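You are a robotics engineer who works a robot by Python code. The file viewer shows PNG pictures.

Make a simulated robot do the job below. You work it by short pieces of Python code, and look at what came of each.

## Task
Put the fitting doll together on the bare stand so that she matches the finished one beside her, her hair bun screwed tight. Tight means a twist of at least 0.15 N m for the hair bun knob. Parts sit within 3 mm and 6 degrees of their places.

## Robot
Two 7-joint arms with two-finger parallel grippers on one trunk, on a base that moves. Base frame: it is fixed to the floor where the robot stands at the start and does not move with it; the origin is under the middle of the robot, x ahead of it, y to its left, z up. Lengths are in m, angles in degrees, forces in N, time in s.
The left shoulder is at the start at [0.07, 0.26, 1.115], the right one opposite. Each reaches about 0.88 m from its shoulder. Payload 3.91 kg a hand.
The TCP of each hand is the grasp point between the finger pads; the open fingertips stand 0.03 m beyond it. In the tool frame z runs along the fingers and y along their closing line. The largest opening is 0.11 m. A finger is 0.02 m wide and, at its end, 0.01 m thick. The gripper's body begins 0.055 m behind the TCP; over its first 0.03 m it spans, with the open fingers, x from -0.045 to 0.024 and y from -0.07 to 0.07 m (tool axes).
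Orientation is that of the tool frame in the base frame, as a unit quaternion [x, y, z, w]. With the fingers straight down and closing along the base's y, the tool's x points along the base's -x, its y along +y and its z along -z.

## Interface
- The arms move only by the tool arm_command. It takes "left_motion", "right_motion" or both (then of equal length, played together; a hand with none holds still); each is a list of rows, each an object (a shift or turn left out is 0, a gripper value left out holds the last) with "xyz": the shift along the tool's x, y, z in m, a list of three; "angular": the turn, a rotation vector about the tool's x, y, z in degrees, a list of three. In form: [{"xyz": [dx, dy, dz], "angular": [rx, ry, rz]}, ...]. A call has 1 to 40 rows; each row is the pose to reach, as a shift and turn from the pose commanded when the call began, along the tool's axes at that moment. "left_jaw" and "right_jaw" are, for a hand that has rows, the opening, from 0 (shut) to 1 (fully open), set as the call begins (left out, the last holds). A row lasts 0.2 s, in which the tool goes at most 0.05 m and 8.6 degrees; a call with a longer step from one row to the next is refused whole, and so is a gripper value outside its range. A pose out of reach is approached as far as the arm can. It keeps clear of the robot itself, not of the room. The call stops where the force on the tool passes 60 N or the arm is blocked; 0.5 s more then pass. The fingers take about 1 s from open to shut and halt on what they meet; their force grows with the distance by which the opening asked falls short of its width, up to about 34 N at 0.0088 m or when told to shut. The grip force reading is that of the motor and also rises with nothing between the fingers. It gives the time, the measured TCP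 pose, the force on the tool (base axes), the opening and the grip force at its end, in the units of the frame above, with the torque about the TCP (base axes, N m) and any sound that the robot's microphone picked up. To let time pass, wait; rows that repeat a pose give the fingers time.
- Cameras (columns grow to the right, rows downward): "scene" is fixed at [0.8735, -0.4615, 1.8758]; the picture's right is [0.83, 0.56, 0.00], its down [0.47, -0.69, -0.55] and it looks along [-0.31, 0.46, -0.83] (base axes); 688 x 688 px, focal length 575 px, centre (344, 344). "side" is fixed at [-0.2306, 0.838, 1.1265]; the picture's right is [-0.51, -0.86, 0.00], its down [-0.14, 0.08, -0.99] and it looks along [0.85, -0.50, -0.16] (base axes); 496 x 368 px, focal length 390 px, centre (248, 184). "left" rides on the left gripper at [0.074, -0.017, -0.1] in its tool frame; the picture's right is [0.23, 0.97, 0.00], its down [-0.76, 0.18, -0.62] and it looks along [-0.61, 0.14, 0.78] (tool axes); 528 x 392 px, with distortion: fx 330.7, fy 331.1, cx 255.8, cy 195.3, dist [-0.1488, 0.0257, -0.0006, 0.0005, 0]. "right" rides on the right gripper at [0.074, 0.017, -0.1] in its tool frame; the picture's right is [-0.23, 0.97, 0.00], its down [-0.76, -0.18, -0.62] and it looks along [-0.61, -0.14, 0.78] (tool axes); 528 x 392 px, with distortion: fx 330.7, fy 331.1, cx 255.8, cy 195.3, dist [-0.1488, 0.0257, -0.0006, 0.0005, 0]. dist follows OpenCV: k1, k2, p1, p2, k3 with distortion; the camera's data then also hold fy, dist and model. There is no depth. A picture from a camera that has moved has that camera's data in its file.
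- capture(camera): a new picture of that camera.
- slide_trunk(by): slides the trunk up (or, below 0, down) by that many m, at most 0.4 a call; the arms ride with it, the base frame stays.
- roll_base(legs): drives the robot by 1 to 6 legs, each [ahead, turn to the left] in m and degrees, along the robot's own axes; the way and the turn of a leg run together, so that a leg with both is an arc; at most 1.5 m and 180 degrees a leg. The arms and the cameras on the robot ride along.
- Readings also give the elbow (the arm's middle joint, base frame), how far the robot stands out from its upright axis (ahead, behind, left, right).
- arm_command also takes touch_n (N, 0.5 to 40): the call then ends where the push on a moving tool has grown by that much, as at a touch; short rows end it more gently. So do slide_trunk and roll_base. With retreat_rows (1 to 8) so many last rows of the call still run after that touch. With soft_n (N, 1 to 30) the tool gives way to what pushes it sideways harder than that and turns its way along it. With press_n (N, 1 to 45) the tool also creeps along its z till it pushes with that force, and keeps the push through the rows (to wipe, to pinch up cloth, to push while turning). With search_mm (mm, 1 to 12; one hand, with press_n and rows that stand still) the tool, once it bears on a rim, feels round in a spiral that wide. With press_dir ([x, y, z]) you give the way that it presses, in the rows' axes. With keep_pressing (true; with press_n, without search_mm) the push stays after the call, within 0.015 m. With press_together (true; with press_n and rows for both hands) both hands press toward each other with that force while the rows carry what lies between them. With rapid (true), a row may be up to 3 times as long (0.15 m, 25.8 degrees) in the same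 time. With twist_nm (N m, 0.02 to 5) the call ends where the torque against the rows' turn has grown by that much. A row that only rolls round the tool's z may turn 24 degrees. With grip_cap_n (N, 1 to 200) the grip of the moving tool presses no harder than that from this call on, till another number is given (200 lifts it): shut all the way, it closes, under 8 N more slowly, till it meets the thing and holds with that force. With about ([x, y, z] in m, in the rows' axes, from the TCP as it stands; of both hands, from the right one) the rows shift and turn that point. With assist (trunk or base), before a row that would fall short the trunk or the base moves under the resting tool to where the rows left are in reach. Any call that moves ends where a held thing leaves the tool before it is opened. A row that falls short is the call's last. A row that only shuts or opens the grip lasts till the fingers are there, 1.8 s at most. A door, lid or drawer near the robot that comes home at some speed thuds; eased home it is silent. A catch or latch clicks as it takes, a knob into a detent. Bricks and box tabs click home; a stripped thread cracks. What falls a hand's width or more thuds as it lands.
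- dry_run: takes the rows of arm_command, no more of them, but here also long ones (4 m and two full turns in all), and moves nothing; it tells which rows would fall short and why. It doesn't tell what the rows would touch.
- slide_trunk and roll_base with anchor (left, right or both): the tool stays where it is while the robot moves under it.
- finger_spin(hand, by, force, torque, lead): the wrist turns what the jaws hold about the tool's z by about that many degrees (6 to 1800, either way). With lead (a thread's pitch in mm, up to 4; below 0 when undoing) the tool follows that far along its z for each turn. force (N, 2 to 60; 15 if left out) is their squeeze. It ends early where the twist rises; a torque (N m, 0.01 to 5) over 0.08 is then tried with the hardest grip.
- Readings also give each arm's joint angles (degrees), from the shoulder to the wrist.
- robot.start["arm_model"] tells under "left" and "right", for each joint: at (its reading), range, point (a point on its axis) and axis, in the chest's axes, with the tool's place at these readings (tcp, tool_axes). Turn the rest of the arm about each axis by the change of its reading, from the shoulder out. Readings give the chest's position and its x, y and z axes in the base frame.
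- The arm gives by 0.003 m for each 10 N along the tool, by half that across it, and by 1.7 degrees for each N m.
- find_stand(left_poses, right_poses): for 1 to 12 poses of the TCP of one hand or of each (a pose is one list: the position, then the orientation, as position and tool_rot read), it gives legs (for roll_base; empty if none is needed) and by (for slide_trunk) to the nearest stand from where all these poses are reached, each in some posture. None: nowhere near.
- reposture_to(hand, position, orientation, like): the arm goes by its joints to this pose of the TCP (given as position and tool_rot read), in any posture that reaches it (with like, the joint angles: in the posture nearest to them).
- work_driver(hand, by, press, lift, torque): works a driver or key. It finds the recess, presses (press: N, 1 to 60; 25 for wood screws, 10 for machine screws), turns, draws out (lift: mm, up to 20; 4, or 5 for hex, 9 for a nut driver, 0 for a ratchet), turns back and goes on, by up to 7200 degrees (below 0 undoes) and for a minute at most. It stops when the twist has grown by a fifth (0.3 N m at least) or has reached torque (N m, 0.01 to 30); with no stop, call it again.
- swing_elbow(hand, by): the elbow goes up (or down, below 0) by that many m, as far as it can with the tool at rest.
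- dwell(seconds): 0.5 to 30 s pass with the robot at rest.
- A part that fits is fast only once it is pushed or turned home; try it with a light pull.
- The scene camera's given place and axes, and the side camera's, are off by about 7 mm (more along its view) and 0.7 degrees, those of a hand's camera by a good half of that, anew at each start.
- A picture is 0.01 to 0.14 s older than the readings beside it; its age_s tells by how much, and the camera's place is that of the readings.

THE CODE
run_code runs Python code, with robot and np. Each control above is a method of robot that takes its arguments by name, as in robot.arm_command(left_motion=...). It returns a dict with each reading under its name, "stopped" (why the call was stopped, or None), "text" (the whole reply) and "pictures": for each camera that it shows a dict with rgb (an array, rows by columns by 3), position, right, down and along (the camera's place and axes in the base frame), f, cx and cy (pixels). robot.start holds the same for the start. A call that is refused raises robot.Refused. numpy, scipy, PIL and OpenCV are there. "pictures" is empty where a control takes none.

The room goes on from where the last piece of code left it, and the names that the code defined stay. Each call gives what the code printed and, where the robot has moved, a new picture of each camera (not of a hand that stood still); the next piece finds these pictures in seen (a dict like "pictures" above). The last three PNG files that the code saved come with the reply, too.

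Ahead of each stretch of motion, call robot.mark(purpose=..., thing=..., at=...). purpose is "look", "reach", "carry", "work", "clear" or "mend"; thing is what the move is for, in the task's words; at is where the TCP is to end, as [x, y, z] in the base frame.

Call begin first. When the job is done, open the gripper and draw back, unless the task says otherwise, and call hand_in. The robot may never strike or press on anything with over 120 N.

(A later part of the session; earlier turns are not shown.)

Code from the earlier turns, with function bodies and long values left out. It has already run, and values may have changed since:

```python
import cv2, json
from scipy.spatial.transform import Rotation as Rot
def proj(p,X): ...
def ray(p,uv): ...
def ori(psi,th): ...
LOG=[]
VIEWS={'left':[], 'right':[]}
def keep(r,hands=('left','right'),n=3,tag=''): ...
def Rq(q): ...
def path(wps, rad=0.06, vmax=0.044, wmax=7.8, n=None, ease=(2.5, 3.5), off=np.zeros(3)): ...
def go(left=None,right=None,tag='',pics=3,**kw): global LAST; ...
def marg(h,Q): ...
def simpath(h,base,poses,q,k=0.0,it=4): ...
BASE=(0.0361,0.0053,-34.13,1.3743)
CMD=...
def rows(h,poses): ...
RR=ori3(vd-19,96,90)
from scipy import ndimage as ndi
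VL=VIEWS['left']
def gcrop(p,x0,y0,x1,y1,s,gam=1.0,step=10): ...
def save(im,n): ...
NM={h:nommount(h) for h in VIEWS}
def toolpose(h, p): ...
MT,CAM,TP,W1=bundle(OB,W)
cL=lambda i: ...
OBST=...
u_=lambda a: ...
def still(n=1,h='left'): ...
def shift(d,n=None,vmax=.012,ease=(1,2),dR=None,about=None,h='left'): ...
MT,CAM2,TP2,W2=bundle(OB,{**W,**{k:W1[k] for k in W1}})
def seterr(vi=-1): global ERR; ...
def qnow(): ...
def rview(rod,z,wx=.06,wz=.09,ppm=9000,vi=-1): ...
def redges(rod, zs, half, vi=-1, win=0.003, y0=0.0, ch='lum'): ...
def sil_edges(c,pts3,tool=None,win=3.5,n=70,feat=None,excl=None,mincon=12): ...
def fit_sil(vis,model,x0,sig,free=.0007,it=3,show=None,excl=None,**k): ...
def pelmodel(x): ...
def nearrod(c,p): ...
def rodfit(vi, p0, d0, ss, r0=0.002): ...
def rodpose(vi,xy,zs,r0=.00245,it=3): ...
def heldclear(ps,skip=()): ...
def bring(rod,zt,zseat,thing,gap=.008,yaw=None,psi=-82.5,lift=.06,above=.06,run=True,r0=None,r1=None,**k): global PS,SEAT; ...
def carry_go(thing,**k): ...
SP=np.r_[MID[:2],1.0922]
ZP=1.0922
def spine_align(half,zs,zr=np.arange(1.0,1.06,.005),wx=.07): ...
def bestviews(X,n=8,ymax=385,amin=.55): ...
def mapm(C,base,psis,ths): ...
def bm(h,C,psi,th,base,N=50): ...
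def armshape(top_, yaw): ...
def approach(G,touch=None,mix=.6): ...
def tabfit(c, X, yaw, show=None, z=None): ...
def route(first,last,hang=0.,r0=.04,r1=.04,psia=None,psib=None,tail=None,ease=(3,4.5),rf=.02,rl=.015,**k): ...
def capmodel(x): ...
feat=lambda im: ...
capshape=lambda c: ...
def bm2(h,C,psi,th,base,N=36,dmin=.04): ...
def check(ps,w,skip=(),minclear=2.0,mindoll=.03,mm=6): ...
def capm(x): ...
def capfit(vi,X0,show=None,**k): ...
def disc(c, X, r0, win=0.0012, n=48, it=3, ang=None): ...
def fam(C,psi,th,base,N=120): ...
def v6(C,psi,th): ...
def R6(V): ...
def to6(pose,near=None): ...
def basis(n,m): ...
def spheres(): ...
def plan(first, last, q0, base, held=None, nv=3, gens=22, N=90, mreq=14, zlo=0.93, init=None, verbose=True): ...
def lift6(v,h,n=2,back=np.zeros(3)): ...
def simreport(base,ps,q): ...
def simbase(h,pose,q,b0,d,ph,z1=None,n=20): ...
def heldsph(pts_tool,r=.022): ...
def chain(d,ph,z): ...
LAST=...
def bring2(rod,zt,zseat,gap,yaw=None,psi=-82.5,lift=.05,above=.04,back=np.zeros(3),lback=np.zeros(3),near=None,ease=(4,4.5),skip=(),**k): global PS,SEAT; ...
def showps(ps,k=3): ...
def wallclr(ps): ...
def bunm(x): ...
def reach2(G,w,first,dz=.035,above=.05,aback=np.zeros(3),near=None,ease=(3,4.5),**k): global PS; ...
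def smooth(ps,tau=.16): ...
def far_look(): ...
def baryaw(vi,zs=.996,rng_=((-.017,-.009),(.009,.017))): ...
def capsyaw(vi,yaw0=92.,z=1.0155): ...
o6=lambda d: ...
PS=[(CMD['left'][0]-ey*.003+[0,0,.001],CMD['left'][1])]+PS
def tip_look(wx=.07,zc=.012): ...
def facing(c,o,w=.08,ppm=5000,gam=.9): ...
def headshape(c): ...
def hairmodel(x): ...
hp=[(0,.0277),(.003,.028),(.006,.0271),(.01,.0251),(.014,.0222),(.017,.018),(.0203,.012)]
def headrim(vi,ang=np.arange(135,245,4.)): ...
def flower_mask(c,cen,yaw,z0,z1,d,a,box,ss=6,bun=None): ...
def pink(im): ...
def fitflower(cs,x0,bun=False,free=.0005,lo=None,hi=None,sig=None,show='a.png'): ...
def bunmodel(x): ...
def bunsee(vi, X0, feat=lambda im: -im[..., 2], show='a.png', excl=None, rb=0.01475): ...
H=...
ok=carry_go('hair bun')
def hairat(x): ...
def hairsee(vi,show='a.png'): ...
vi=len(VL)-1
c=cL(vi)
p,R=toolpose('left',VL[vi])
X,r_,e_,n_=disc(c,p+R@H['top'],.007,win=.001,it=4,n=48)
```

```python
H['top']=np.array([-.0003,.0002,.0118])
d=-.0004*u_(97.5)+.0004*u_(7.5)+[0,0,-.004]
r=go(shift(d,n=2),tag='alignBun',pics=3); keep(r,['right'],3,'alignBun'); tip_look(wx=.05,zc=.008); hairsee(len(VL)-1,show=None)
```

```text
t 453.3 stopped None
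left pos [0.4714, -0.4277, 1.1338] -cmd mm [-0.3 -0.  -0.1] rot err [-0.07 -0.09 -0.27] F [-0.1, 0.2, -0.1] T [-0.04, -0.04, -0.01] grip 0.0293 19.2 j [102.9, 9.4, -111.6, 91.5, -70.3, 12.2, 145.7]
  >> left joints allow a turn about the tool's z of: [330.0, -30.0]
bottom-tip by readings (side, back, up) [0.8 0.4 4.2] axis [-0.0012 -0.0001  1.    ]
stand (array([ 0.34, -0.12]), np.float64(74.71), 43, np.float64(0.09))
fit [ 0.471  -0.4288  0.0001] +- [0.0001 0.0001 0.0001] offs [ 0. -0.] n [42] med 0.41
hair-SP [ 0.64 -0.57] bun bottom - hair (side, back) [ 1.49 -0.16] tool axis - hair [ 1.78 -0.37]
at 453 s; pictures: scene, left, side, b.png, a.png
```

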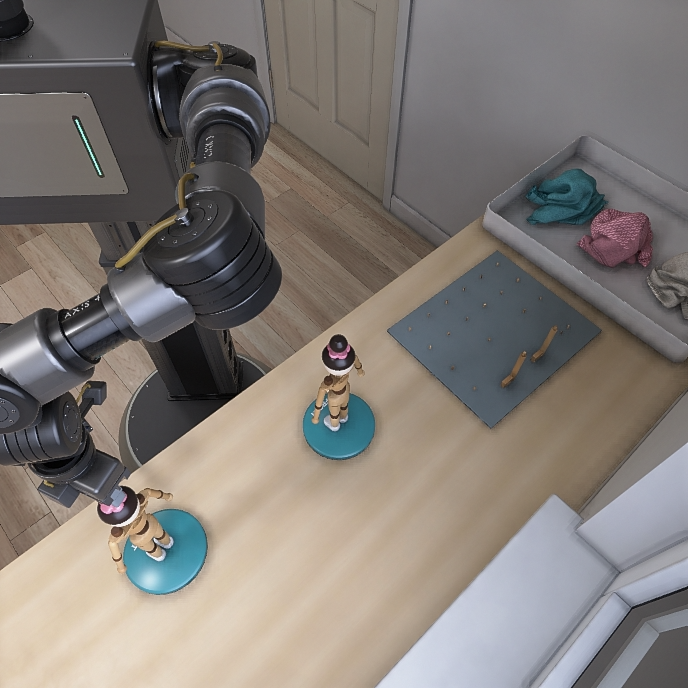

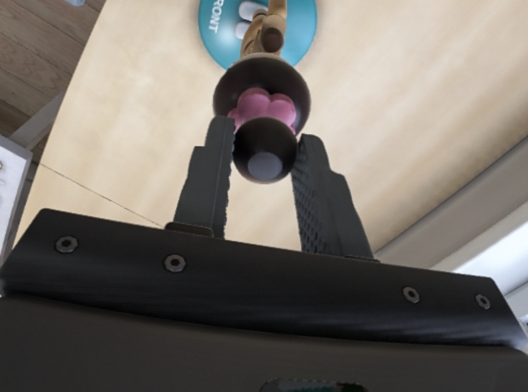

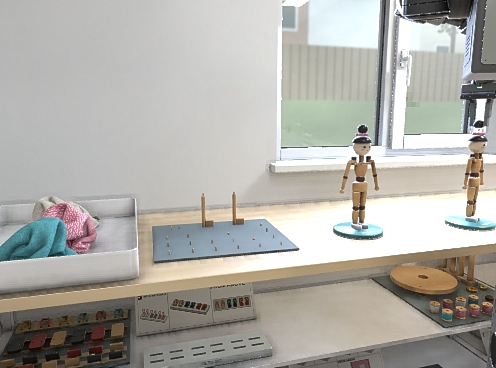

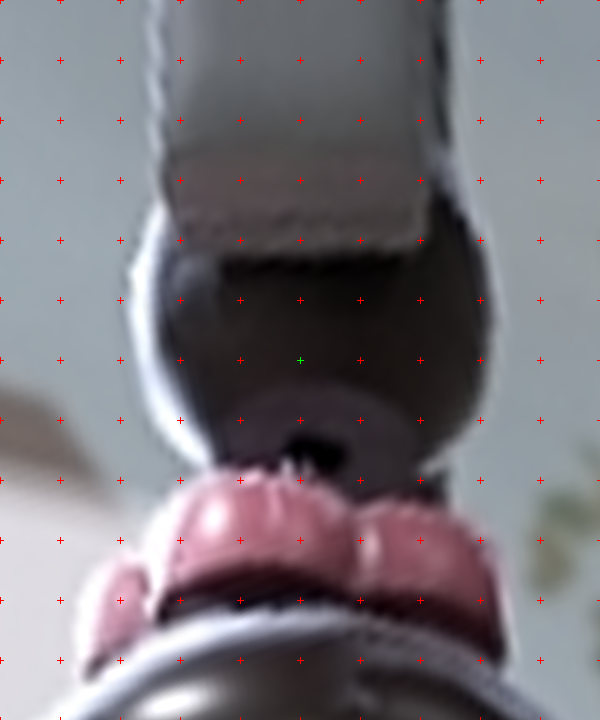

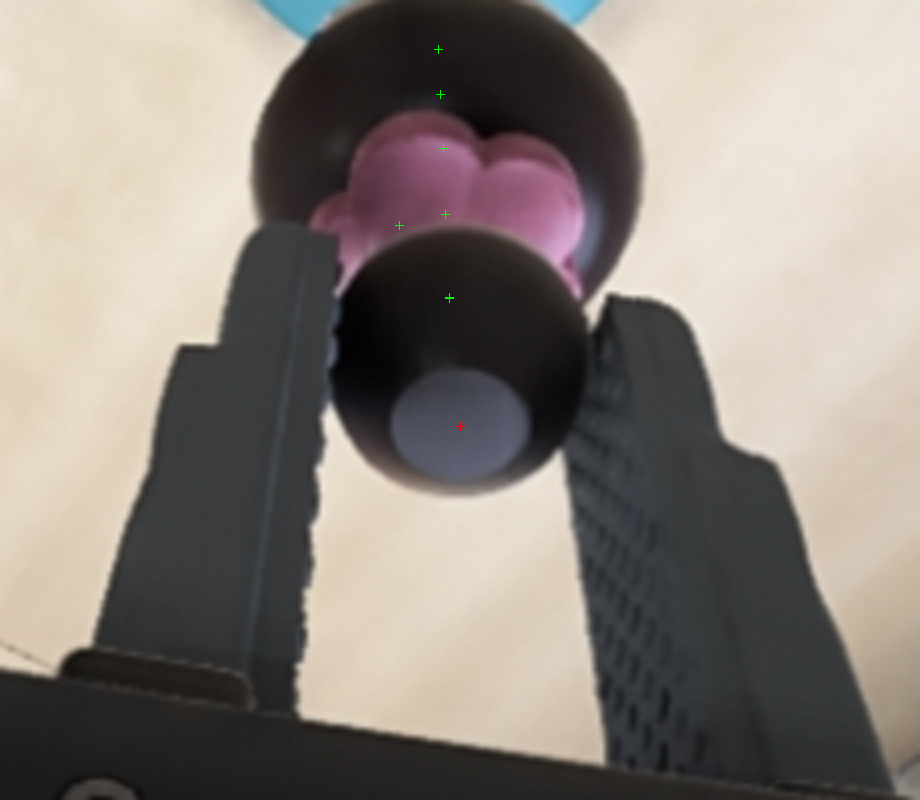

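```python
d=-.0012*u_(97.5)+.0001*u_(7.5); p,R=CMD['left']
ps=[(p+d*min(1,(i+1)/2)-[0,0,z],R) for i,z in enumerate([.0005,.0012,.002,.003,.004,.005,.006,.007,.008,.009,.010,.011])]
r=go(ps,tag='setbun',touch_n=2.5,pics=3); keep(r,['right'],3,'setbun')
tip_look(wx=.05,zc=.008); hairsee(len(VL)-1,show=None); print(r['text'][:1500])
```

```text
t 456.5 stopped stopped in row 12 (left hand): the force on the tool changed by as much as was asked; the commanded pose now lies on the row's line, as far along as the tool got
left pos [0.4708, -0.4292, 1.1227] -cmd mm [0. 0. 0.] rot err [ 0.    0.   -0.27] F [0.1, 2.3, 0.8] T [0.12, -0.02, 0.0] grip 0.0293 18.7 j [101.7, 9.0, -112.0, 90.5, -69.9, 11.4, 145.1]
  >> left joints allow a turn about the tool's z of: [330.0, -30.0] | stopped in row 12 (left hand): the force on the tool changed by as much as was asked; the commanded pose now lies on the row's line, as far along as the tool got
bottom-tip by readings (side, back, up) [-0.9  0.6 -7. ] axis [-0.0007 -0.0009  1.    ]
stand (array([ 0.87, -0.35]), np.float64(74.53), 42, np.float64(0.1))
fit [ 0.4714 -0.429   0.0001] +- [0.     0.0001 0.0001] offs [ 0. -0.] n [39] med 0.37
hair-SP [ 0.97 -0.76] bun bottom - hair (side, back) [-0.04 -0.22] tool axis - hair [ 0.25 -0.44]
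time_s: 456.5
left_position: [0.4708, -0.4292, 1.1227]
left_tool_rot: [0.645, 0.765, 0.0, 0.0]
left_wrist_force: [0.1, 2.3, 0.8]
left_ft_torque: [0.12, -0.02, 0.0]
left_grip_width: 0.0293
left_gripper_force: 18.7
left_joint angles: [101.7, 9.0, -112.0, 90.5, -69.9, 11.4, 145.1]
left_elbow: [0.581, -0.234, 1.4597]
right_position: [0.329, -0.4044, 0.9642]
right_tool_rot: [0.421, -0.518, 0.575, -0.472]
right_wrist_force: [-1.0, -0.4, 0.1]
right_ft_torque: [0.02, 0.02, 0.02]
right_grip_width: 0.1099
right_gripper_force: 0.1
right_joint angles: [0.1, 18.9, -51.7, 93.3, 12.1, 15.3, -75.9]
right_elbow: [-0.1528, -0.3271, 1.0286]
left joints allow a turn about the tool's z of: [330.0, -30.0]
trunk travel left (down, up): [-0.906, 0.034]
robot x, y, heading: [0.0885, -0.0445, -54.2]
stands out: [0.584, 0.284, 0.361, 0.438]
chest position: [0.0875, -0.0446, 1.3957]
chest axes: [[0.5865, -0.81, 0.0001], [0.81, 0.5865, -0.0002], [0.0001, 0.0002, 1.0]]
stopped in row 12 (left hand): the force on the tool changed by as much as was asked; the commanded pose now lies on the row's line, as far along as the tool got
at 457 s; pictures: scene, left, side, b.png, a.png
```

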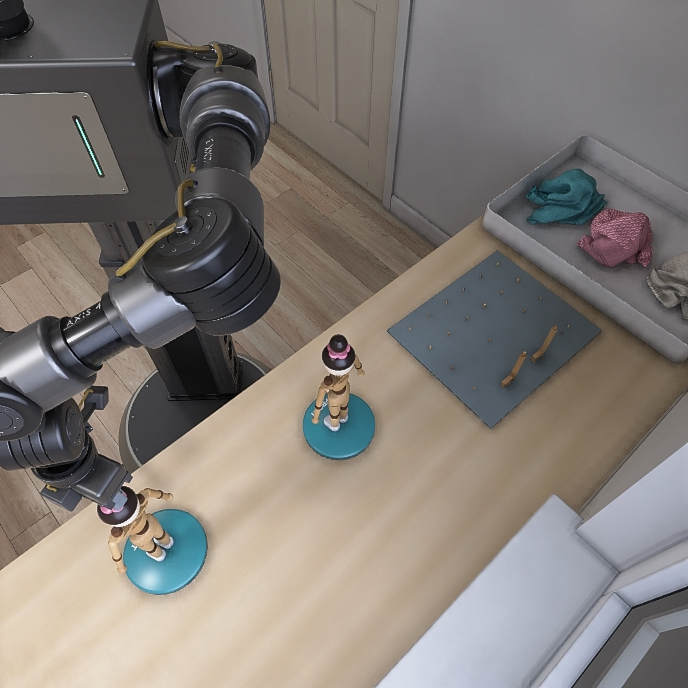

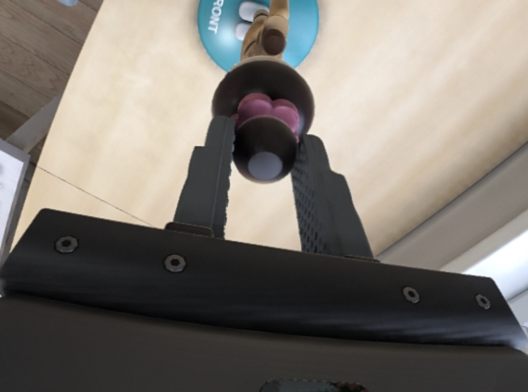

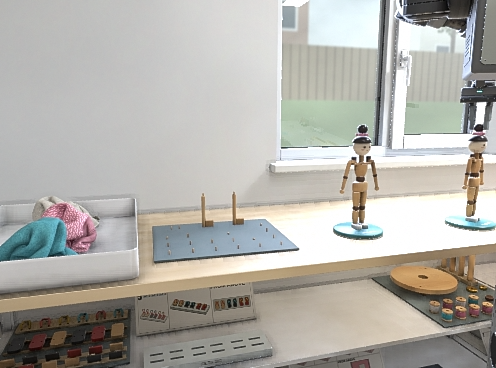

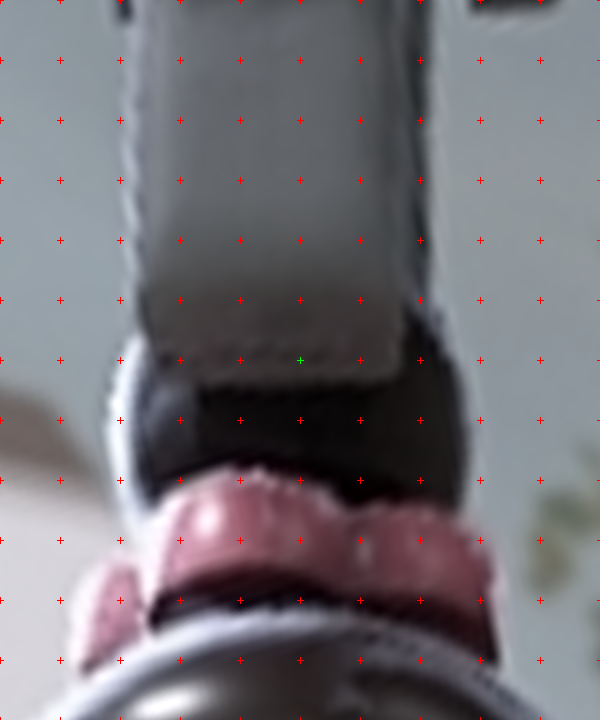

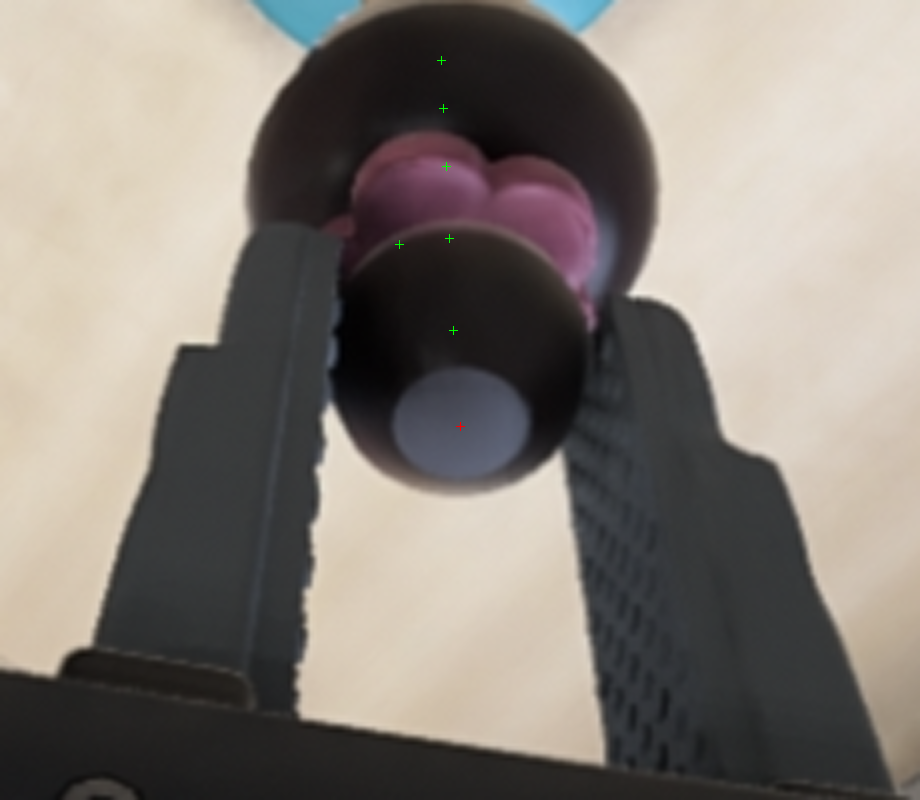

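```python
def spinrows(angles,d=np.zeros(3),nshift=2):
    p,R=CMD['left']; return [(p+d*min(1,(i+1)/nshift),R@Rot.from_rotvec([0,0,np.radians(a)]).as_matrix()) for i,a in enumerate(angles)]
ang=[3,10]+list(range(24,305,14)); ps=spinrows(ang,.0005*u_(97.5)+.0001*u_(7.5))
dr=robot.dry_run(left_motion=rows('left',ps)); print(dr['text'][:300])
robot.mark(purpose='work',thing='hair bun',at=[float(x) for x in CMD['left'][0]-[0,0,.002]])
z0=LAST['left_position'][2]
r=go(ps,tag='spin1',press_n=3,twist_nm=.08,grip_cap_n=14,pics=3); keep(r,['right'],3,'spin1')
print(r['text'][-700:]); print('dz',r['left_position'][2]-z0)
save(rview(SP,1.06,.11,.14,6000),'b.png')
```

```text
every row is in reach
t 461.7 stopped None
left pos [0.4704, -0.4287, 1.122] -cmd mm [-0.4 -0.  -0.7] rot err [-0.02 -0.11 -0.35] F [1.0, 0.3, 2.1] T [0.05, -0.02, 0.03] grip 0.0294 13.6 j [119.3, -4.4, -147.8, 96.1, -28.3, 23.8, -141.9]
  >> left joints allow a turn about the tool's z of: [30.0, -330.0]
-28.3, 23.8, -141.9]
left_elbow: [0.5028, -0.2485, 1.5577]
right_position: [0.329, -0.4044, 0.9643]
right_tool_rot: [0.421, -0.519, 0.576, -0.472]
right_wrist_force: [0.0, -0.5, -0.1]
right_ft_torque: [-0.01, -0.02, -0.01]
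right_grip_width: 0.1099
right_gripper_force: 0.1
right_joint angles: [0.1, 18.9, -51.7, 93.4, 12.1, 15.3, -75.9]
right_elbow: [-0.1544, -0.3271, 1.0284]
left joints allow a turn about the tool's z of: [30.0, -330.0]
trunk travel left (down, up): [-0.906, 0.034]
robot x, y, heading: [0.0885, -0.0445, -54.2]
stands out: [0.585, 0.284, 0.323, 0.438]
chest position: [0.0876, -0.0446, 1.3957]
chest axes: [[0.5864, -0.81, 0.0001], [0.81, 0.5864, -0.0003], [0.0002, 0.0003, 1.0]]
dz -0.0006999999999999229
at 462 s; pictures: scene, left, side, b.png
```

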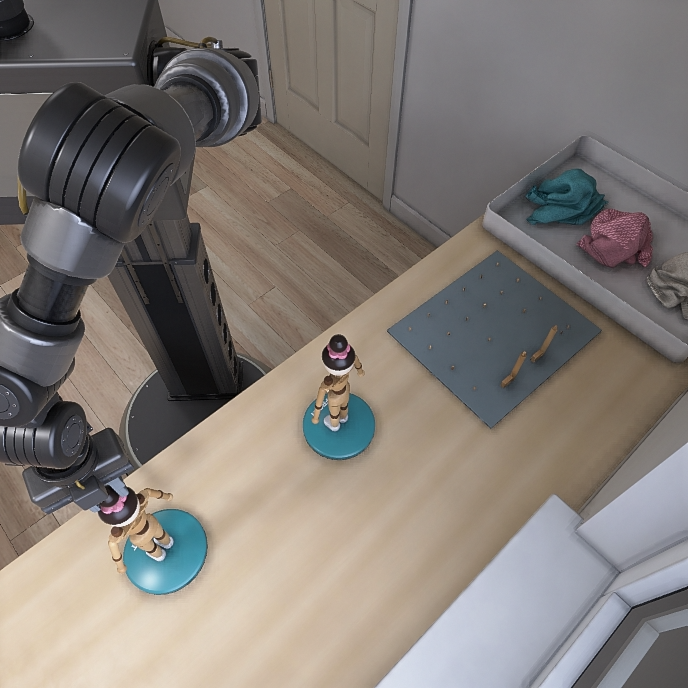

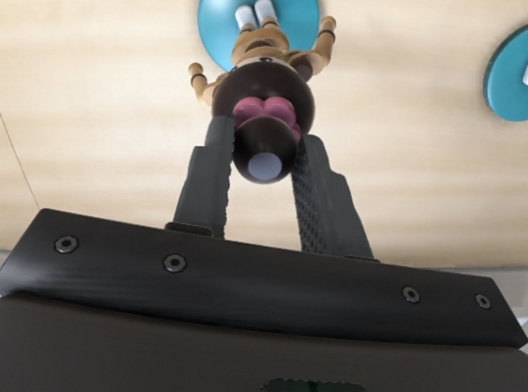

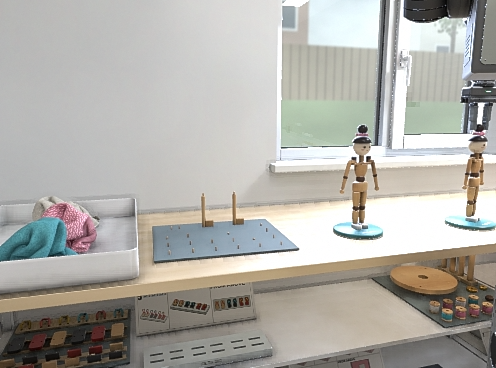

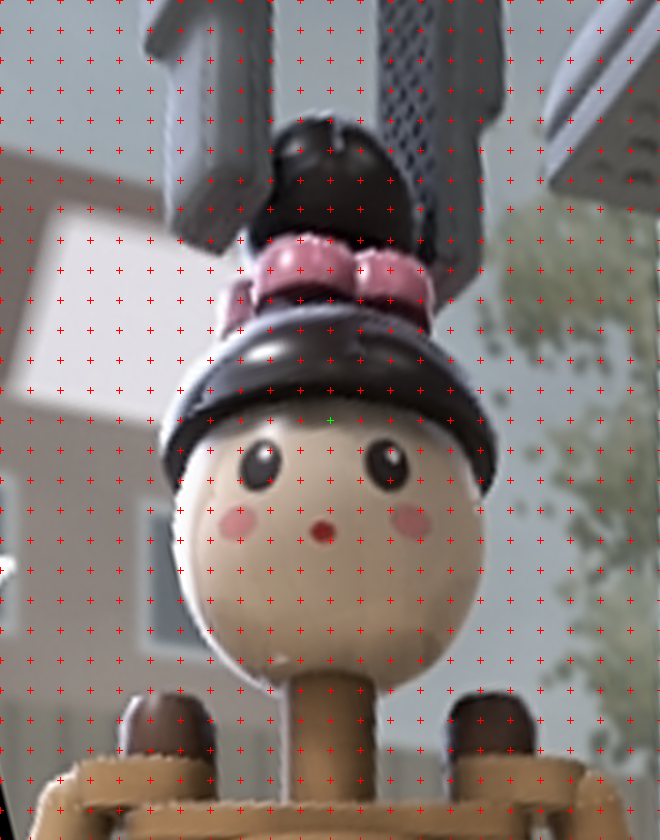

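```python
def after_spin(r,tag):
    global LAST
    LAST=r; CMD['left']=(np.array(r['left_position']),Rq(r['left_tool_rot'])); LOG.append((tag,{k:v for k,v in r.items() if k!='pictures'},dict(CMD)))
    keep(r,['left','right'],3,tag); VL[-1]['cmd']=CMD['left']
    t=r['text'].split('\n'); print('\n'.join([l for l in t if not l.startswith(('right','chest','stands','trunk','robot x'))])); print('psi',to6(CMD['left'])[3:].round(2))
r=robot.finger_spin(hand='left',by=720,force=12,lead=0.8); after_spin(r,'fs1')
save(np.hstack([rview(SP,1.06,.09,.14,6000,vi=i) for i in (-2,-1)]),'b.png')
```

```text
time_s: 510.5
left_position: [0.4706, -0.4278, 1.1201]
left_tool_rot: [0.215, 0.977, -0.004, -0.002]
left_wrist_force: [0.2, -0.9, -0.7]
left_mean force: [0.02, 0.21, 0.0]
left_ft_torque: [-0.07, -0.03, -0.02]
left_grip_width: 0.0451
left_gripper_force: 0.1
left_joint angles: [103.7, 8.5, -116.7, 91.8, -64.4, 12.9, -157.7]
left_elbow: [0.5798, -0.2305, 1.4751]
fingers rolled: 720.0
strokes: 5
psi [155.18  -0.32  -0.4 ]
at 511 s; pictures: scene, left, side, b.png
```

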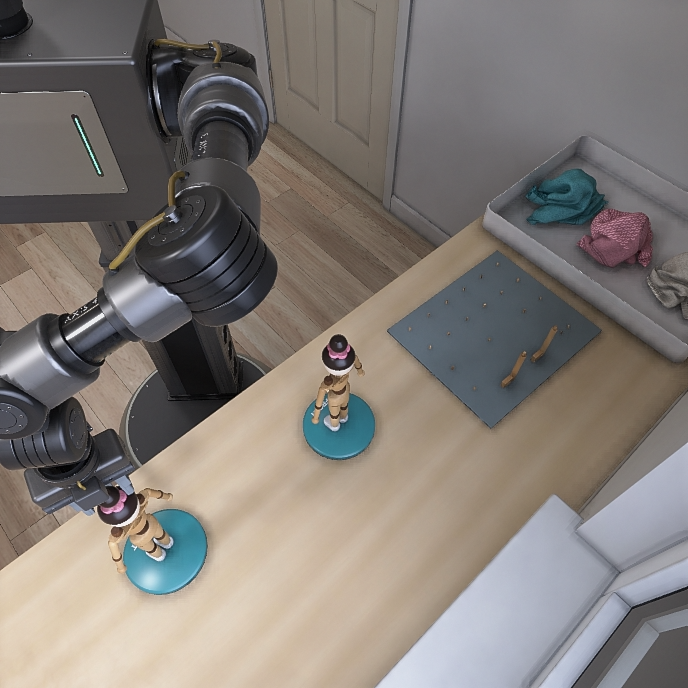

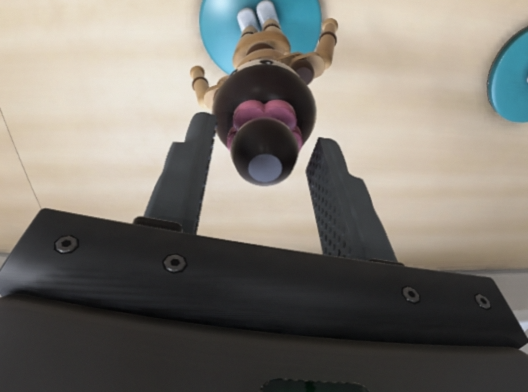

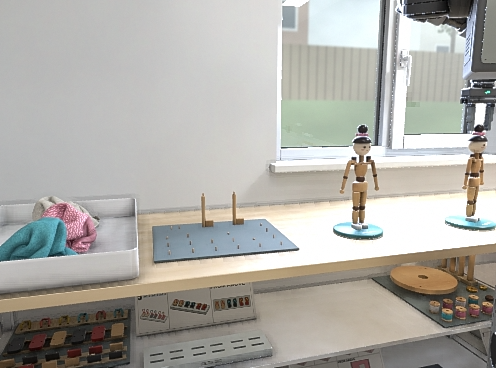

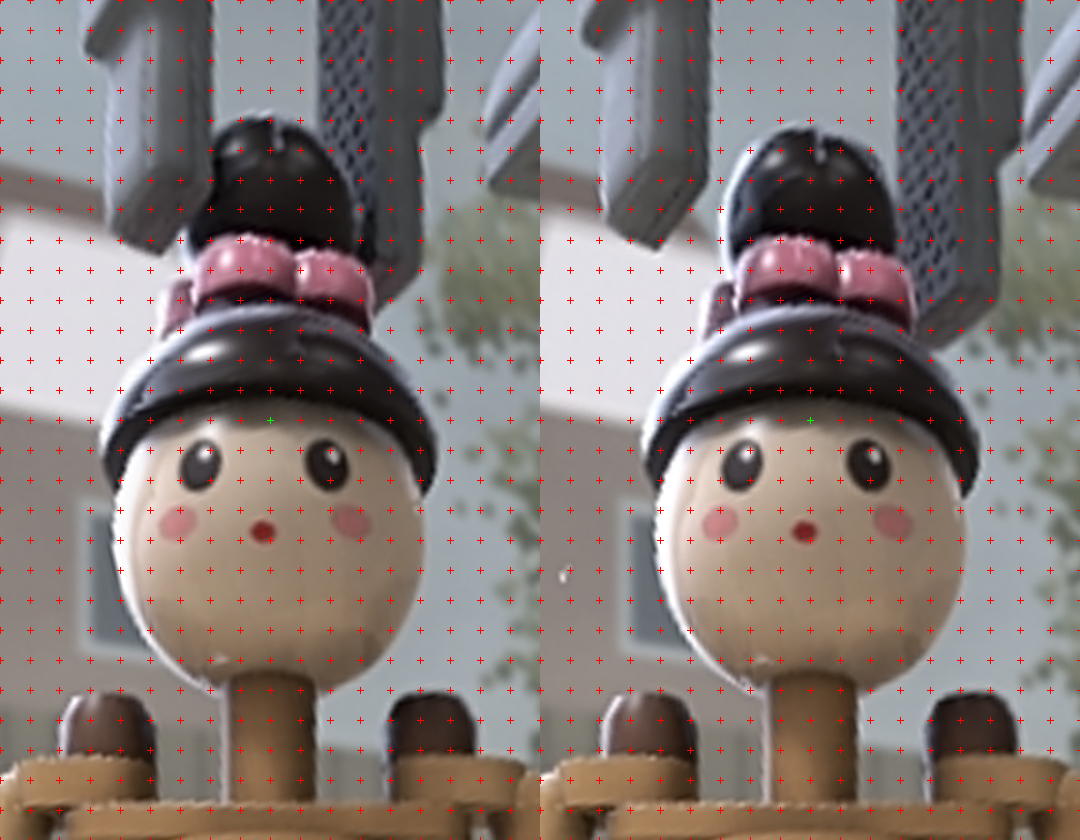

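```python
def buntool(vi):
    c=cL(vi); p,R=toolpose('left',VL[vi]); best=None
    for dx in (-.001,0,.001):
        for dy in (-.001,0,.001):
            try: X,r_,e_,n_=disc(c,p+R@np.array([dx,dy,.0118]),.007,win=.001,it=4,n=48)
            except Exception: continue
            sc=e_+abs(r_-.007)*300+(48-n_)*.01
            if best is None or sc<best[0]: best=(sc,X,r_,e_,n_)
    _,X,r_,e_,n_=best; t=R.T@(X-p); print(vi,'bun top in tool',(t*1000).round(2),'r',round(r_*1000,2),round(e_,3),n_); return t
for i in range(len(VL)-4,len(VL)): buntool(i)
p,R=CMD['left']; R0=ori(to6(CMD['left'])[3],0); print(np.degrees(Rot.from_matrix(R0@R.T).as_rotvec()))
```

```text
145 bun top in tool [-0.36 -0.03 11.8 ] r 7.02 0.09 48
146 bun top in tool [-0.2   0.14 11.8 ] r 6.99 0.068 48
147 bun top in tool [-0.32  0.13 11.8 ] r 6.96 0.057 48
148 bun top in tool [-1.2   0.43 11.79] r 6.98 0.025 48
[ 0.3982 -0.3222 -0.    ]
at 511 s; pictures: none, as the robot has not moved
```

```python
p,R=CMD['left']; dRv=Rot.from_matrix(ori(to6(CMD['left'])[3],0)@R.T).as_rotvec()*.8; o=np.array([0,0,.025]); d=R@np.array([-.0007,.0003,0])
def rollpath(angles,d,dRv,nshift=2):
    p,R=CMD['left']; out=[]
    for i,a in enumerate(angles):
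        u=min(1,(i+1)/nshift); R1=Rot.from_rotvec(dRv*u).as_matrix()@R; out.append((p+R@o+d*u-R1@o,R1@Rot.from_rotvec([0,0,np.radians(a)]).as_matrix()))
    return out
ang=-np.cumsum([4,8,16]+[23]*10+[15,7]); ps=rollpath(ang,d,dRv); print(ang[-1],robot.dry_run(left_motion=rows('left',ps))['text'][:200])
r=go(ps,tag='back',pics=4); buntool(len(VL)-1); hairsee(len(VL)-1,show=None)
```

```text
-280 every row is in reach
t 514.0 stopped None
left pos [0.4721, -0.4282, 1.12] -cmd mm [ 0.9 -0.2 -0.1] rot err [ 0.06 -0.22  0.44] F [0.1, 0.7, 1.1] T [0.02, 0.03, 0.03] grip 0.0451 0.1 j [100.9, 9.1, -111.9, 90.5, -69.9, 10.4, 120.8]
  >> left joints allow a turn about the tool's z of: [300.0, -50.0]
149 bun top in tool [-1.18 -0.32 11.8 ] r 7.07 0.133 48
fit [ 0.4708 -0.4275  0.0002] +- [0.0001 0.0001 0.0001] offs [0. 0.] n [41] med 0.43
hair-SP [0.44 0.75] bun bottom - hair (side, back) [0.35 0.75] tool axis - hair [0.7  0.68]
at 514 s; pictures: scene, left, side
```

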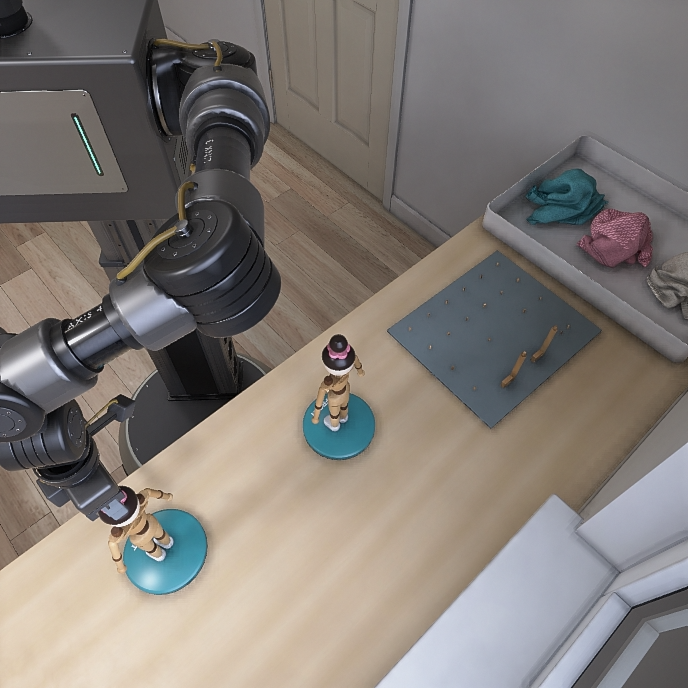

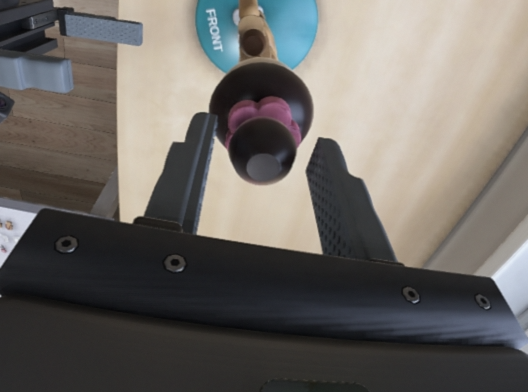

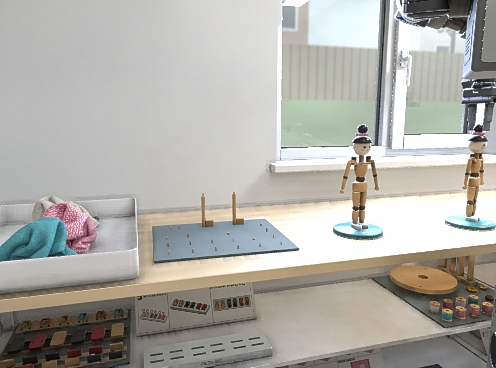

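```python
r=go(shift(np.array([-.0005,-.0006,0]),n=2),tag='regrip',left_jaw=0,grip_cap_n=14,pics=0)
if r['left_grip_width']>.031: r=go(still(),tag='regrip2',pics=0,left_jaw=0)
keep(r,['left','right'],3,'regrip'); VL[-1]['cmd']=CMD['left']; buntool(len(VL)-1)
F=np.array(r['left_wrist_force']); print(F)
if abs(r['left_grip_width']-.0294)<.001 and np.hypot(*F[:2])<3:
    psi0=to6(CMD['left'])[3]
    ang=np.cumsum([4,8]+[11]*24); ps=spinrows(ang,np.array([0,0,-.0005]),nshift=1)
    ps=spinrows(ang)
    r=go(ps,tag='spin2',press_n=2,twist_nm=.08,pics=3); keep(r,['right'],3,'spin2'); print('turned',(psi0-to6((np.zeros(3),Rq(r['left_tool_rot'])))[3])%360)
    print([l for l in r['text'].split('\n') if not l.startswith(('right','chest','stands','trunk','robot x'))])
save(np.hstack([rview(SP,1.06,.09,.14,6000,vi=i) for i in (-2,-1)]),'b.png')
```

```text
t 515.8 stopped None
left pos [0.4705, -0.4287, 1.1196] -cmd mm [-0.2 -0.1 -0.5] rot err [-0.01 -0.13  0.12] F [0.8, 1.3, 1.2] T [0.07, -0.02, 0.0] grip 0.0297 11.9 j [100.7, 9.1, -111.7, 90.4, -69.8, 10.4, 120.5]
  >> left joints allow a turn about the tool's z of: [310.0, -50.0]
150 bun top in tool [-0.97  0.36 11.81] r 7.08 0.081 48
[0.8 1.3 1.2]
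t 522.6 stopped None
left pos [0.4708, -0.429, 1.1178] -cmd mm [ 0.1 -0.4 -2.3] rot err [0.23 0.14 0.09] F [-0.4, 1.5, 1.9] T [0.05, 0.02, 0.01] grip 0.029 11.8 j [117.7, -3.5, -146.3, 95.4, -30.4, 23.2, -139.6]
  >> left joints allow a turn about the tool's z of: [30.0, -330.0]
turned 275.91109576946377
['time_s: 522.6', 'left_position: [0.4708, -0.429, 1.1178]', 'left_tool_rot: [0.18, 0.984, 0.001, -0.002]', 'left_wrist_force: [-0.4, 1.5, 1.9]', 'left_ft_torque: [0.05, 0.02, 0.01]', 'left_grip_width: 0.029', 'left_gripper_force: 11.8', 'left_joint angles: [117.7, -3.5, -146.3, 95.4, -30.4, 23.2, -139.6]', 'left_elbow: [0.5082, -0.2528, 1.5527]', "left joints allow a turn about the tool's z of: [30.0, -330.0]"]
at 523 s; pictures: scene, left, side, b.png
```

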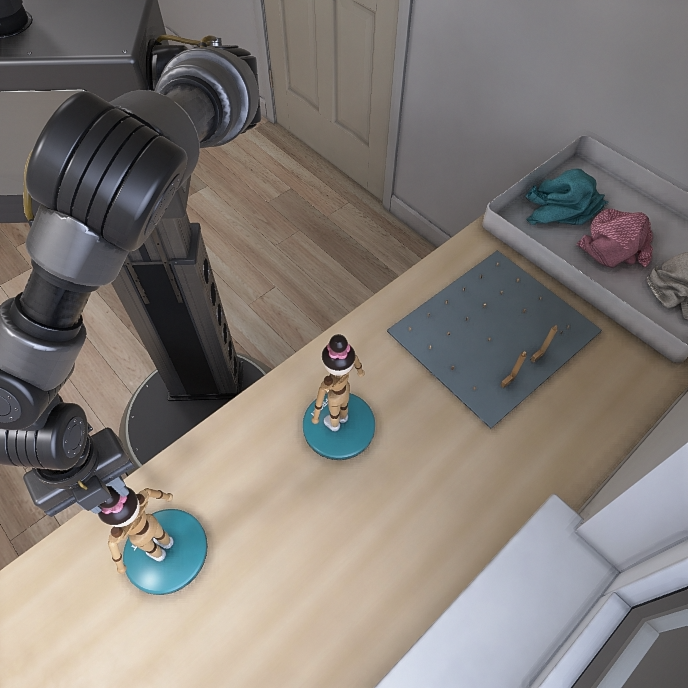

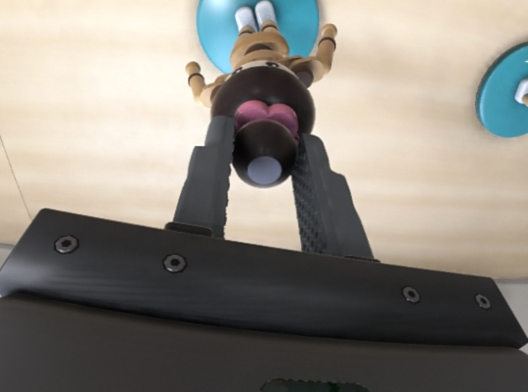

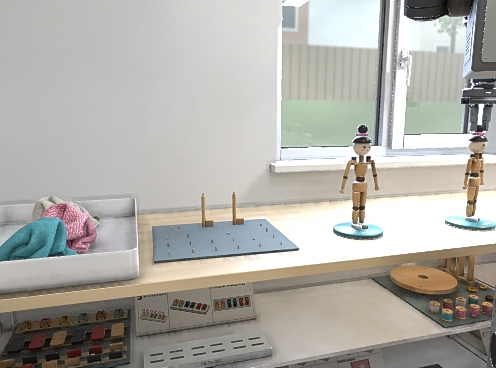

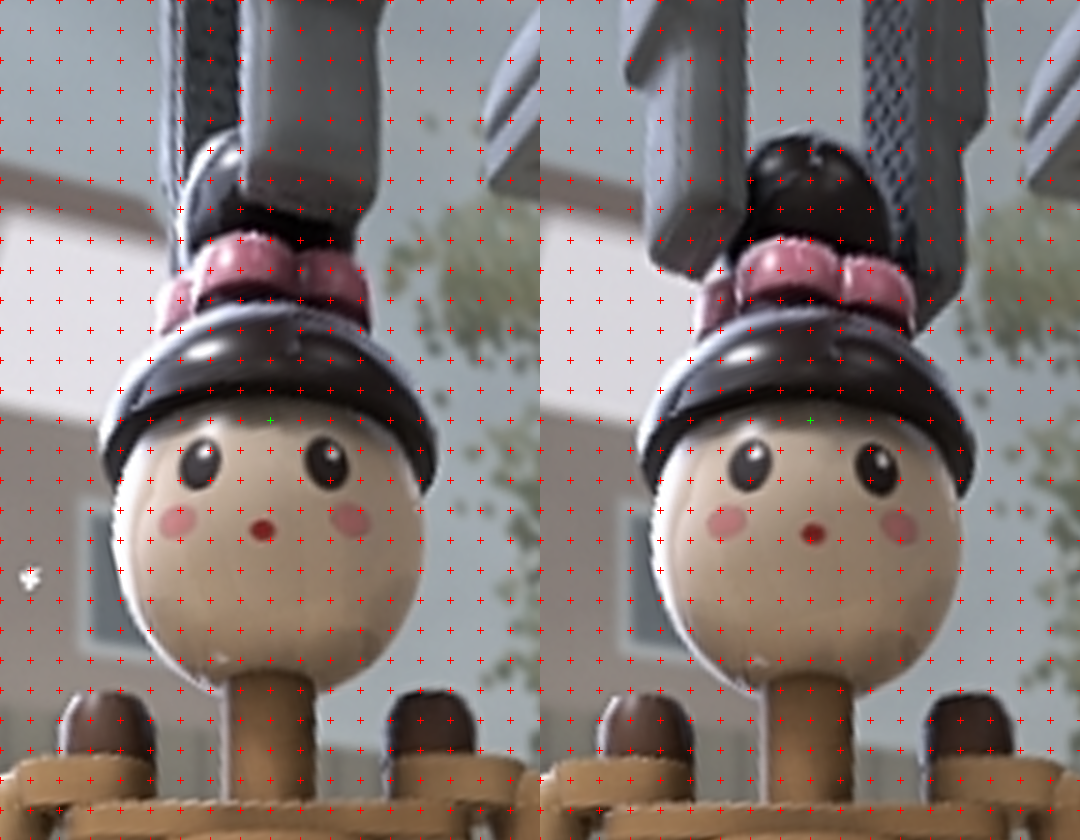

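```python
keep(LAST,['right'],6,'spin2b'); keep(LAST,['left'],4,'spin2b'); VL[-1]['cmd']=CMD['left']
print([(i,v['tag']) for i,v in enumerate(VIEWS['right'])][-8:])
a=rview(SP,.96,.17,.35,2800,vi=-4); b=rview(SP,.96,.17,.35,2800,vi=-1); save(np.hstack([a,b]),'a.png')
A=VIEWS['right'][-4]['rgbf']; B=VIEWS['right'][-1]['rgbf']; D_=np.clip(128+(B-A*B.mean()/A.mean())*2,0,255).astype(np.uint8)
save(cv2.resize(np.rot90(D_[0:180,40:528],-1).copy(),None,fx=2.2,fy=2.2,interpolation=cv2.INTER_CUBIC),'b.png')
save(np.hstack([gcrop(VL[i],170,0,360,200,3,gam=.7) for i in (148,len(VL)-1)]),'c.png')
```

```text
[(89, 'over'), (90, 'alignBun'), (91, 'setbun'), (92, 'spin1'), (93, 'fs1'), (94, 'regrip'), (95, 'spin2'), (96, 'spin2b')]
at 523 s; pictures: a.png, b.png, c.png
```

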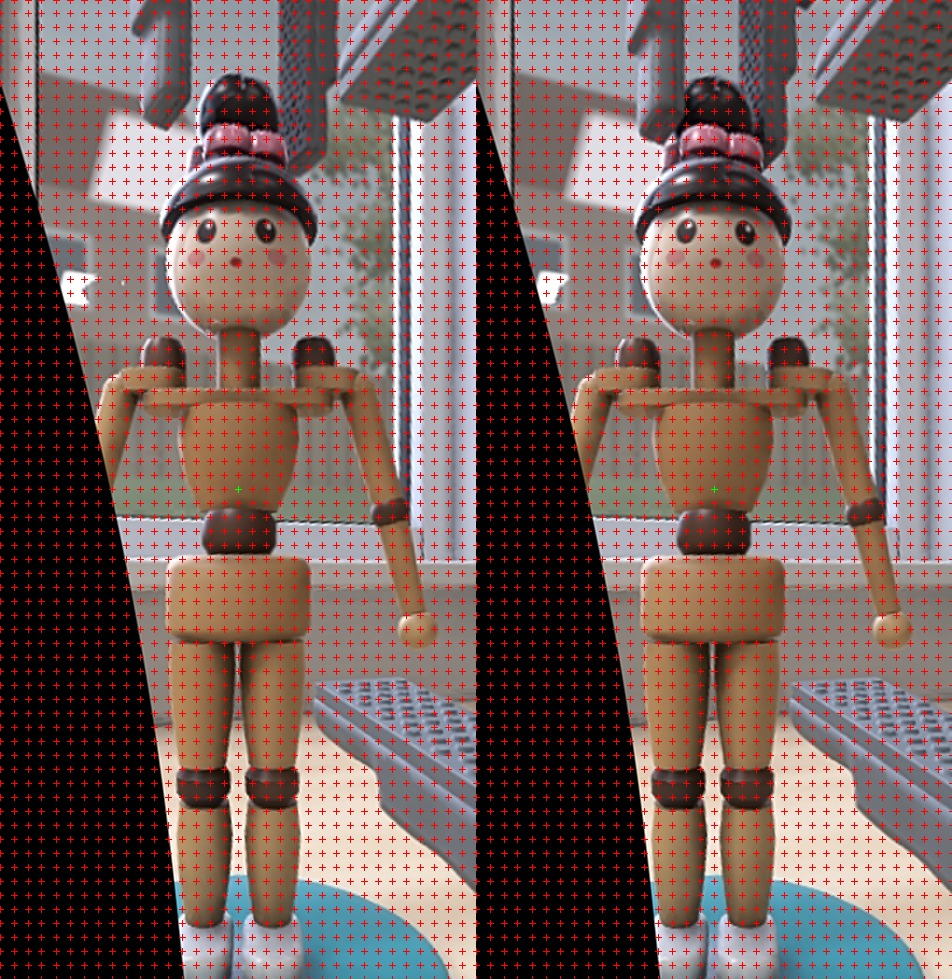

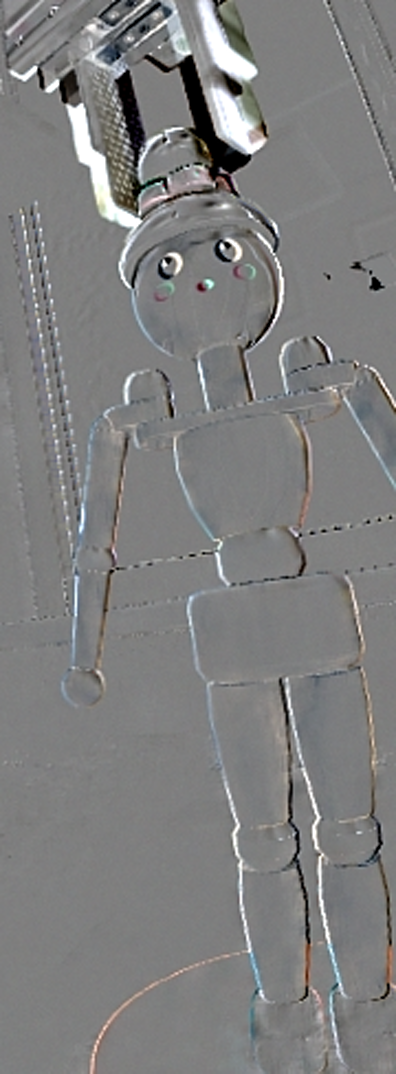

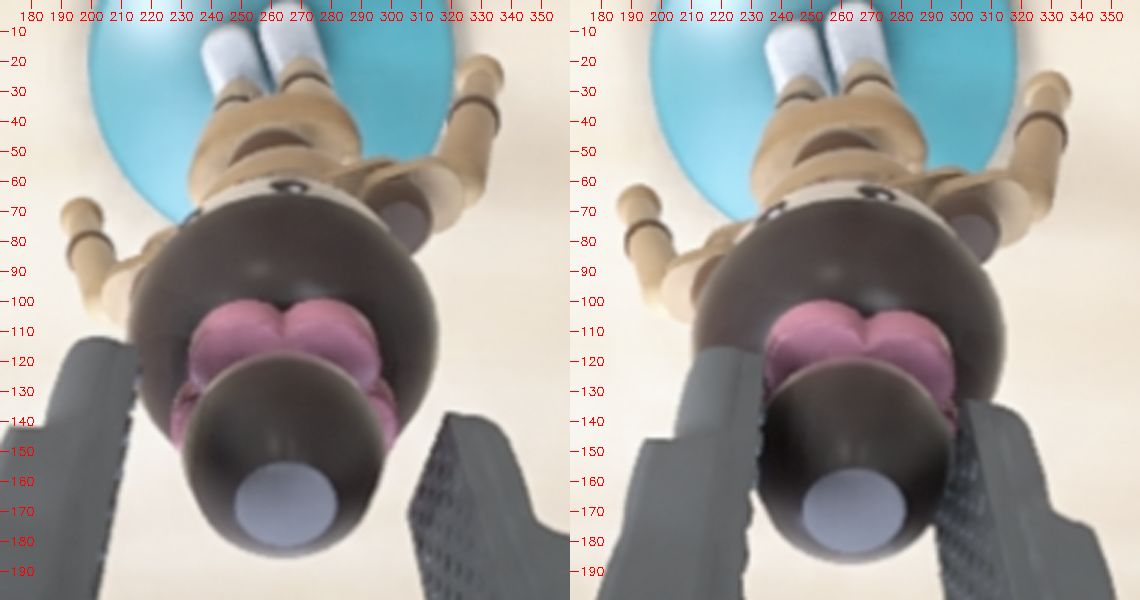

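```python
c_=robot.capture(camera='right'); print([k for k in c_.keys()])
def facepts(c,cen,R_=.0258):
    im=c['rgbf']; out={}
    # unwrap the face on the sphere
    az=np.arange(140,235,.25); el=np.arange(-35,22,.25); A_,E_=np.meshgrid(np.radians(az),np.radians(el))
    P=np.array(cen)+R_*np.stack([np.cos(E_)*np.cos(A_),np.cos(E_)*np.sin(A_),np.sin(E_)],-1)
    uv=proj(c,P.reshape(-1,3)).astype(np.float32).reshape(*A_.shape,2); U=cv2.remap(im.astype(np.float32),uv[...,0],uv[...,1],cv2.INTER_CUBIC)
    red=(U[...,0]-U[...,1])/(U.mean(-1)+20); j=np.unravel_index(ndi.gaussian_filter(red,4).argmax(),red.shape)
    m=(np.hypot(*(np.indices(red.shape)-np.array(j)[:,None,None]))<28); w=np.clip(red-.5*(red[j]+np.median(red)),0,None)*m
    am=(w*np.degrees(A_)).sum()/w.sum(); em=(w*np.degrees(E_)).sum()/w.sum()
    return am,em,np.clip(U[::-1],0,255).astype(np.uint8)
def rightcam(vi): c=dict(CAM['right',5]); c['rgbf']=VIEWS['right'][vi]['rgbf']; return c
for vi in (75,76,82,88,93,94,96):
    e=redges(SP,[1.002,1.005,1.008],.0072,vi=vi,win=.002); e2=redges(SP,[1.036,1.04,1.044],.0256,vi=vi,win=.0025); y=e2[:,1].mean()/1000
    am,em,U=facepts(rightcam(vi),np.r_[SP[:2],1.0412]+y*u_(97.5)); print(vi,VIEWS['right'][vi]['tag'],'neck',e[:,1].mean().round(2),'head',e2[:,1].round(2),e2[:,2].round(1),'mouth az',round(am,2),round(em,1))
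save(U,'a.png')
```

```text
['stopped', 'text', 'taken', 'pictures']
75 ins neck 0.36 head [0.78 0.67 0.86] [52.  52.8 52.8] mouth az 189.3 -23.0
76 head on neck 0.18 head [0.18 0.14 0.06] [51.  52.  51.3] mouth az 187.61 -23.1
82 away neck 0.27 head [-0.11 -0.09 -0.15] [51.2 51.6 51.7] mouth az 187.4 -23.2
88 away neck 0.15 head [-0.01 -0.02  0.  ] [51.1 51.7 51.4] mouth az 187.49 -23.5
93 fs1 neck 0.18 head [-0.05 -0.09 -0.01] [51.1 51.6 51.5] mouth az 187.24 -23.8
94 regrip neck 0.3 head [-0.17 -0.4  -0.27] [51.  52.  51.5] mouth az 187.38 -23.2
96 spin2b neck -0.06 head [-0.78 -0.7  -0.67] [51.3 51.8 51.3] mouth az 182.42 -24.3
at 523 s; pictures: a.png
```

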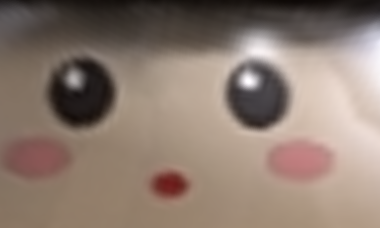

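```python
print(MT, NM['right'])
pr,Rr=toolpose('right',VIEWS['right'][-1]); print(pr,Rr, np.degrees(Rot.from_matrix(Rr@RR.T).as_rotvec()))
CMD['right']=(pr,Rr)
buntool(len(VL)-1)
HC=np.r_[SP[:2],1.0385]
for az in (-20,-10,0,7.5):
    Rg=ori(az,90); pg=HC-.017*u_(az); ps=path([CMD['right'],(pg-.05*u_(az),Rg),(pg,Rg)],rad=.02,vmax=.03)
    Q,E=simpath('right',BASE,ps,np.radians(LAST['right_joint angles'])); print(az,len(ps),marg('right',Q).round(),np.degrees(Q[-1]).round(),E.max().round(4),robot.dry_run(right_motion=rows('right',ps))['text'][:150])
```

```text
{'left': array([-0.0009, -0.0045, -0.0022, -0.004 ,  0.0017,  0.0005]), 'right': array([-0.0079,  0.005 ,  0.0019, -0.0003,  0.001 , -0.0018])} (array([ 0.0748,  0.018 , -0.1   ]), array([[-0.2277, -0.7624, -0.6057],
       [ 0.9737, -0.1772, -0.143 ],
       [ 0.0017, -0.6223,  0.7828]]))
[ 0.328  -0.4049  0.9641] [[-0.2003  0.1066  0.9739]
 [-0.9797 -0.02   -0.1993]
 [-0.0018 -0.9941  0.1085]] [ 0.0534 -0.244  -0.0559]
152 bun top in tool [-2.28  0.42 11.8 ] r 7.05 0.058 48
-20 17 [42. 42. 42. 42. 42. 41. 41. 40. 38. 30. 23. 15.  8.  5.  6.  7.  7.] [  18.    8.  -66.   93.   29.  -12. -165.] 0.0 every row is in reach
-10 16 [42. 42. 43. 43. 43. 43. 43. 43. 40. 33. 26. 19. 15. 16. 16. 17.] [  23.   13.  -67.   93.   19.   -9. -155.] 0.0 every row is in reach
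0 16 [42. 43. 43. 44. 44. 45. 45. 46. 46. 39. 33. 27. 24. 24. 25. 25.] [  28.   17.  -70.   91.   11.   -3. -147.] 0.0 every row is in reach
7.5 17 [42. 43. 43. 44. 45. 45. 46. 47. 47. 47. 42. 37. 31. 30. 30. 30. 30.] [  33.   19.  -72.   89.    5.    4. -142.] 0.0 every row is in reach
at 523 s; pictures: scene, side
```

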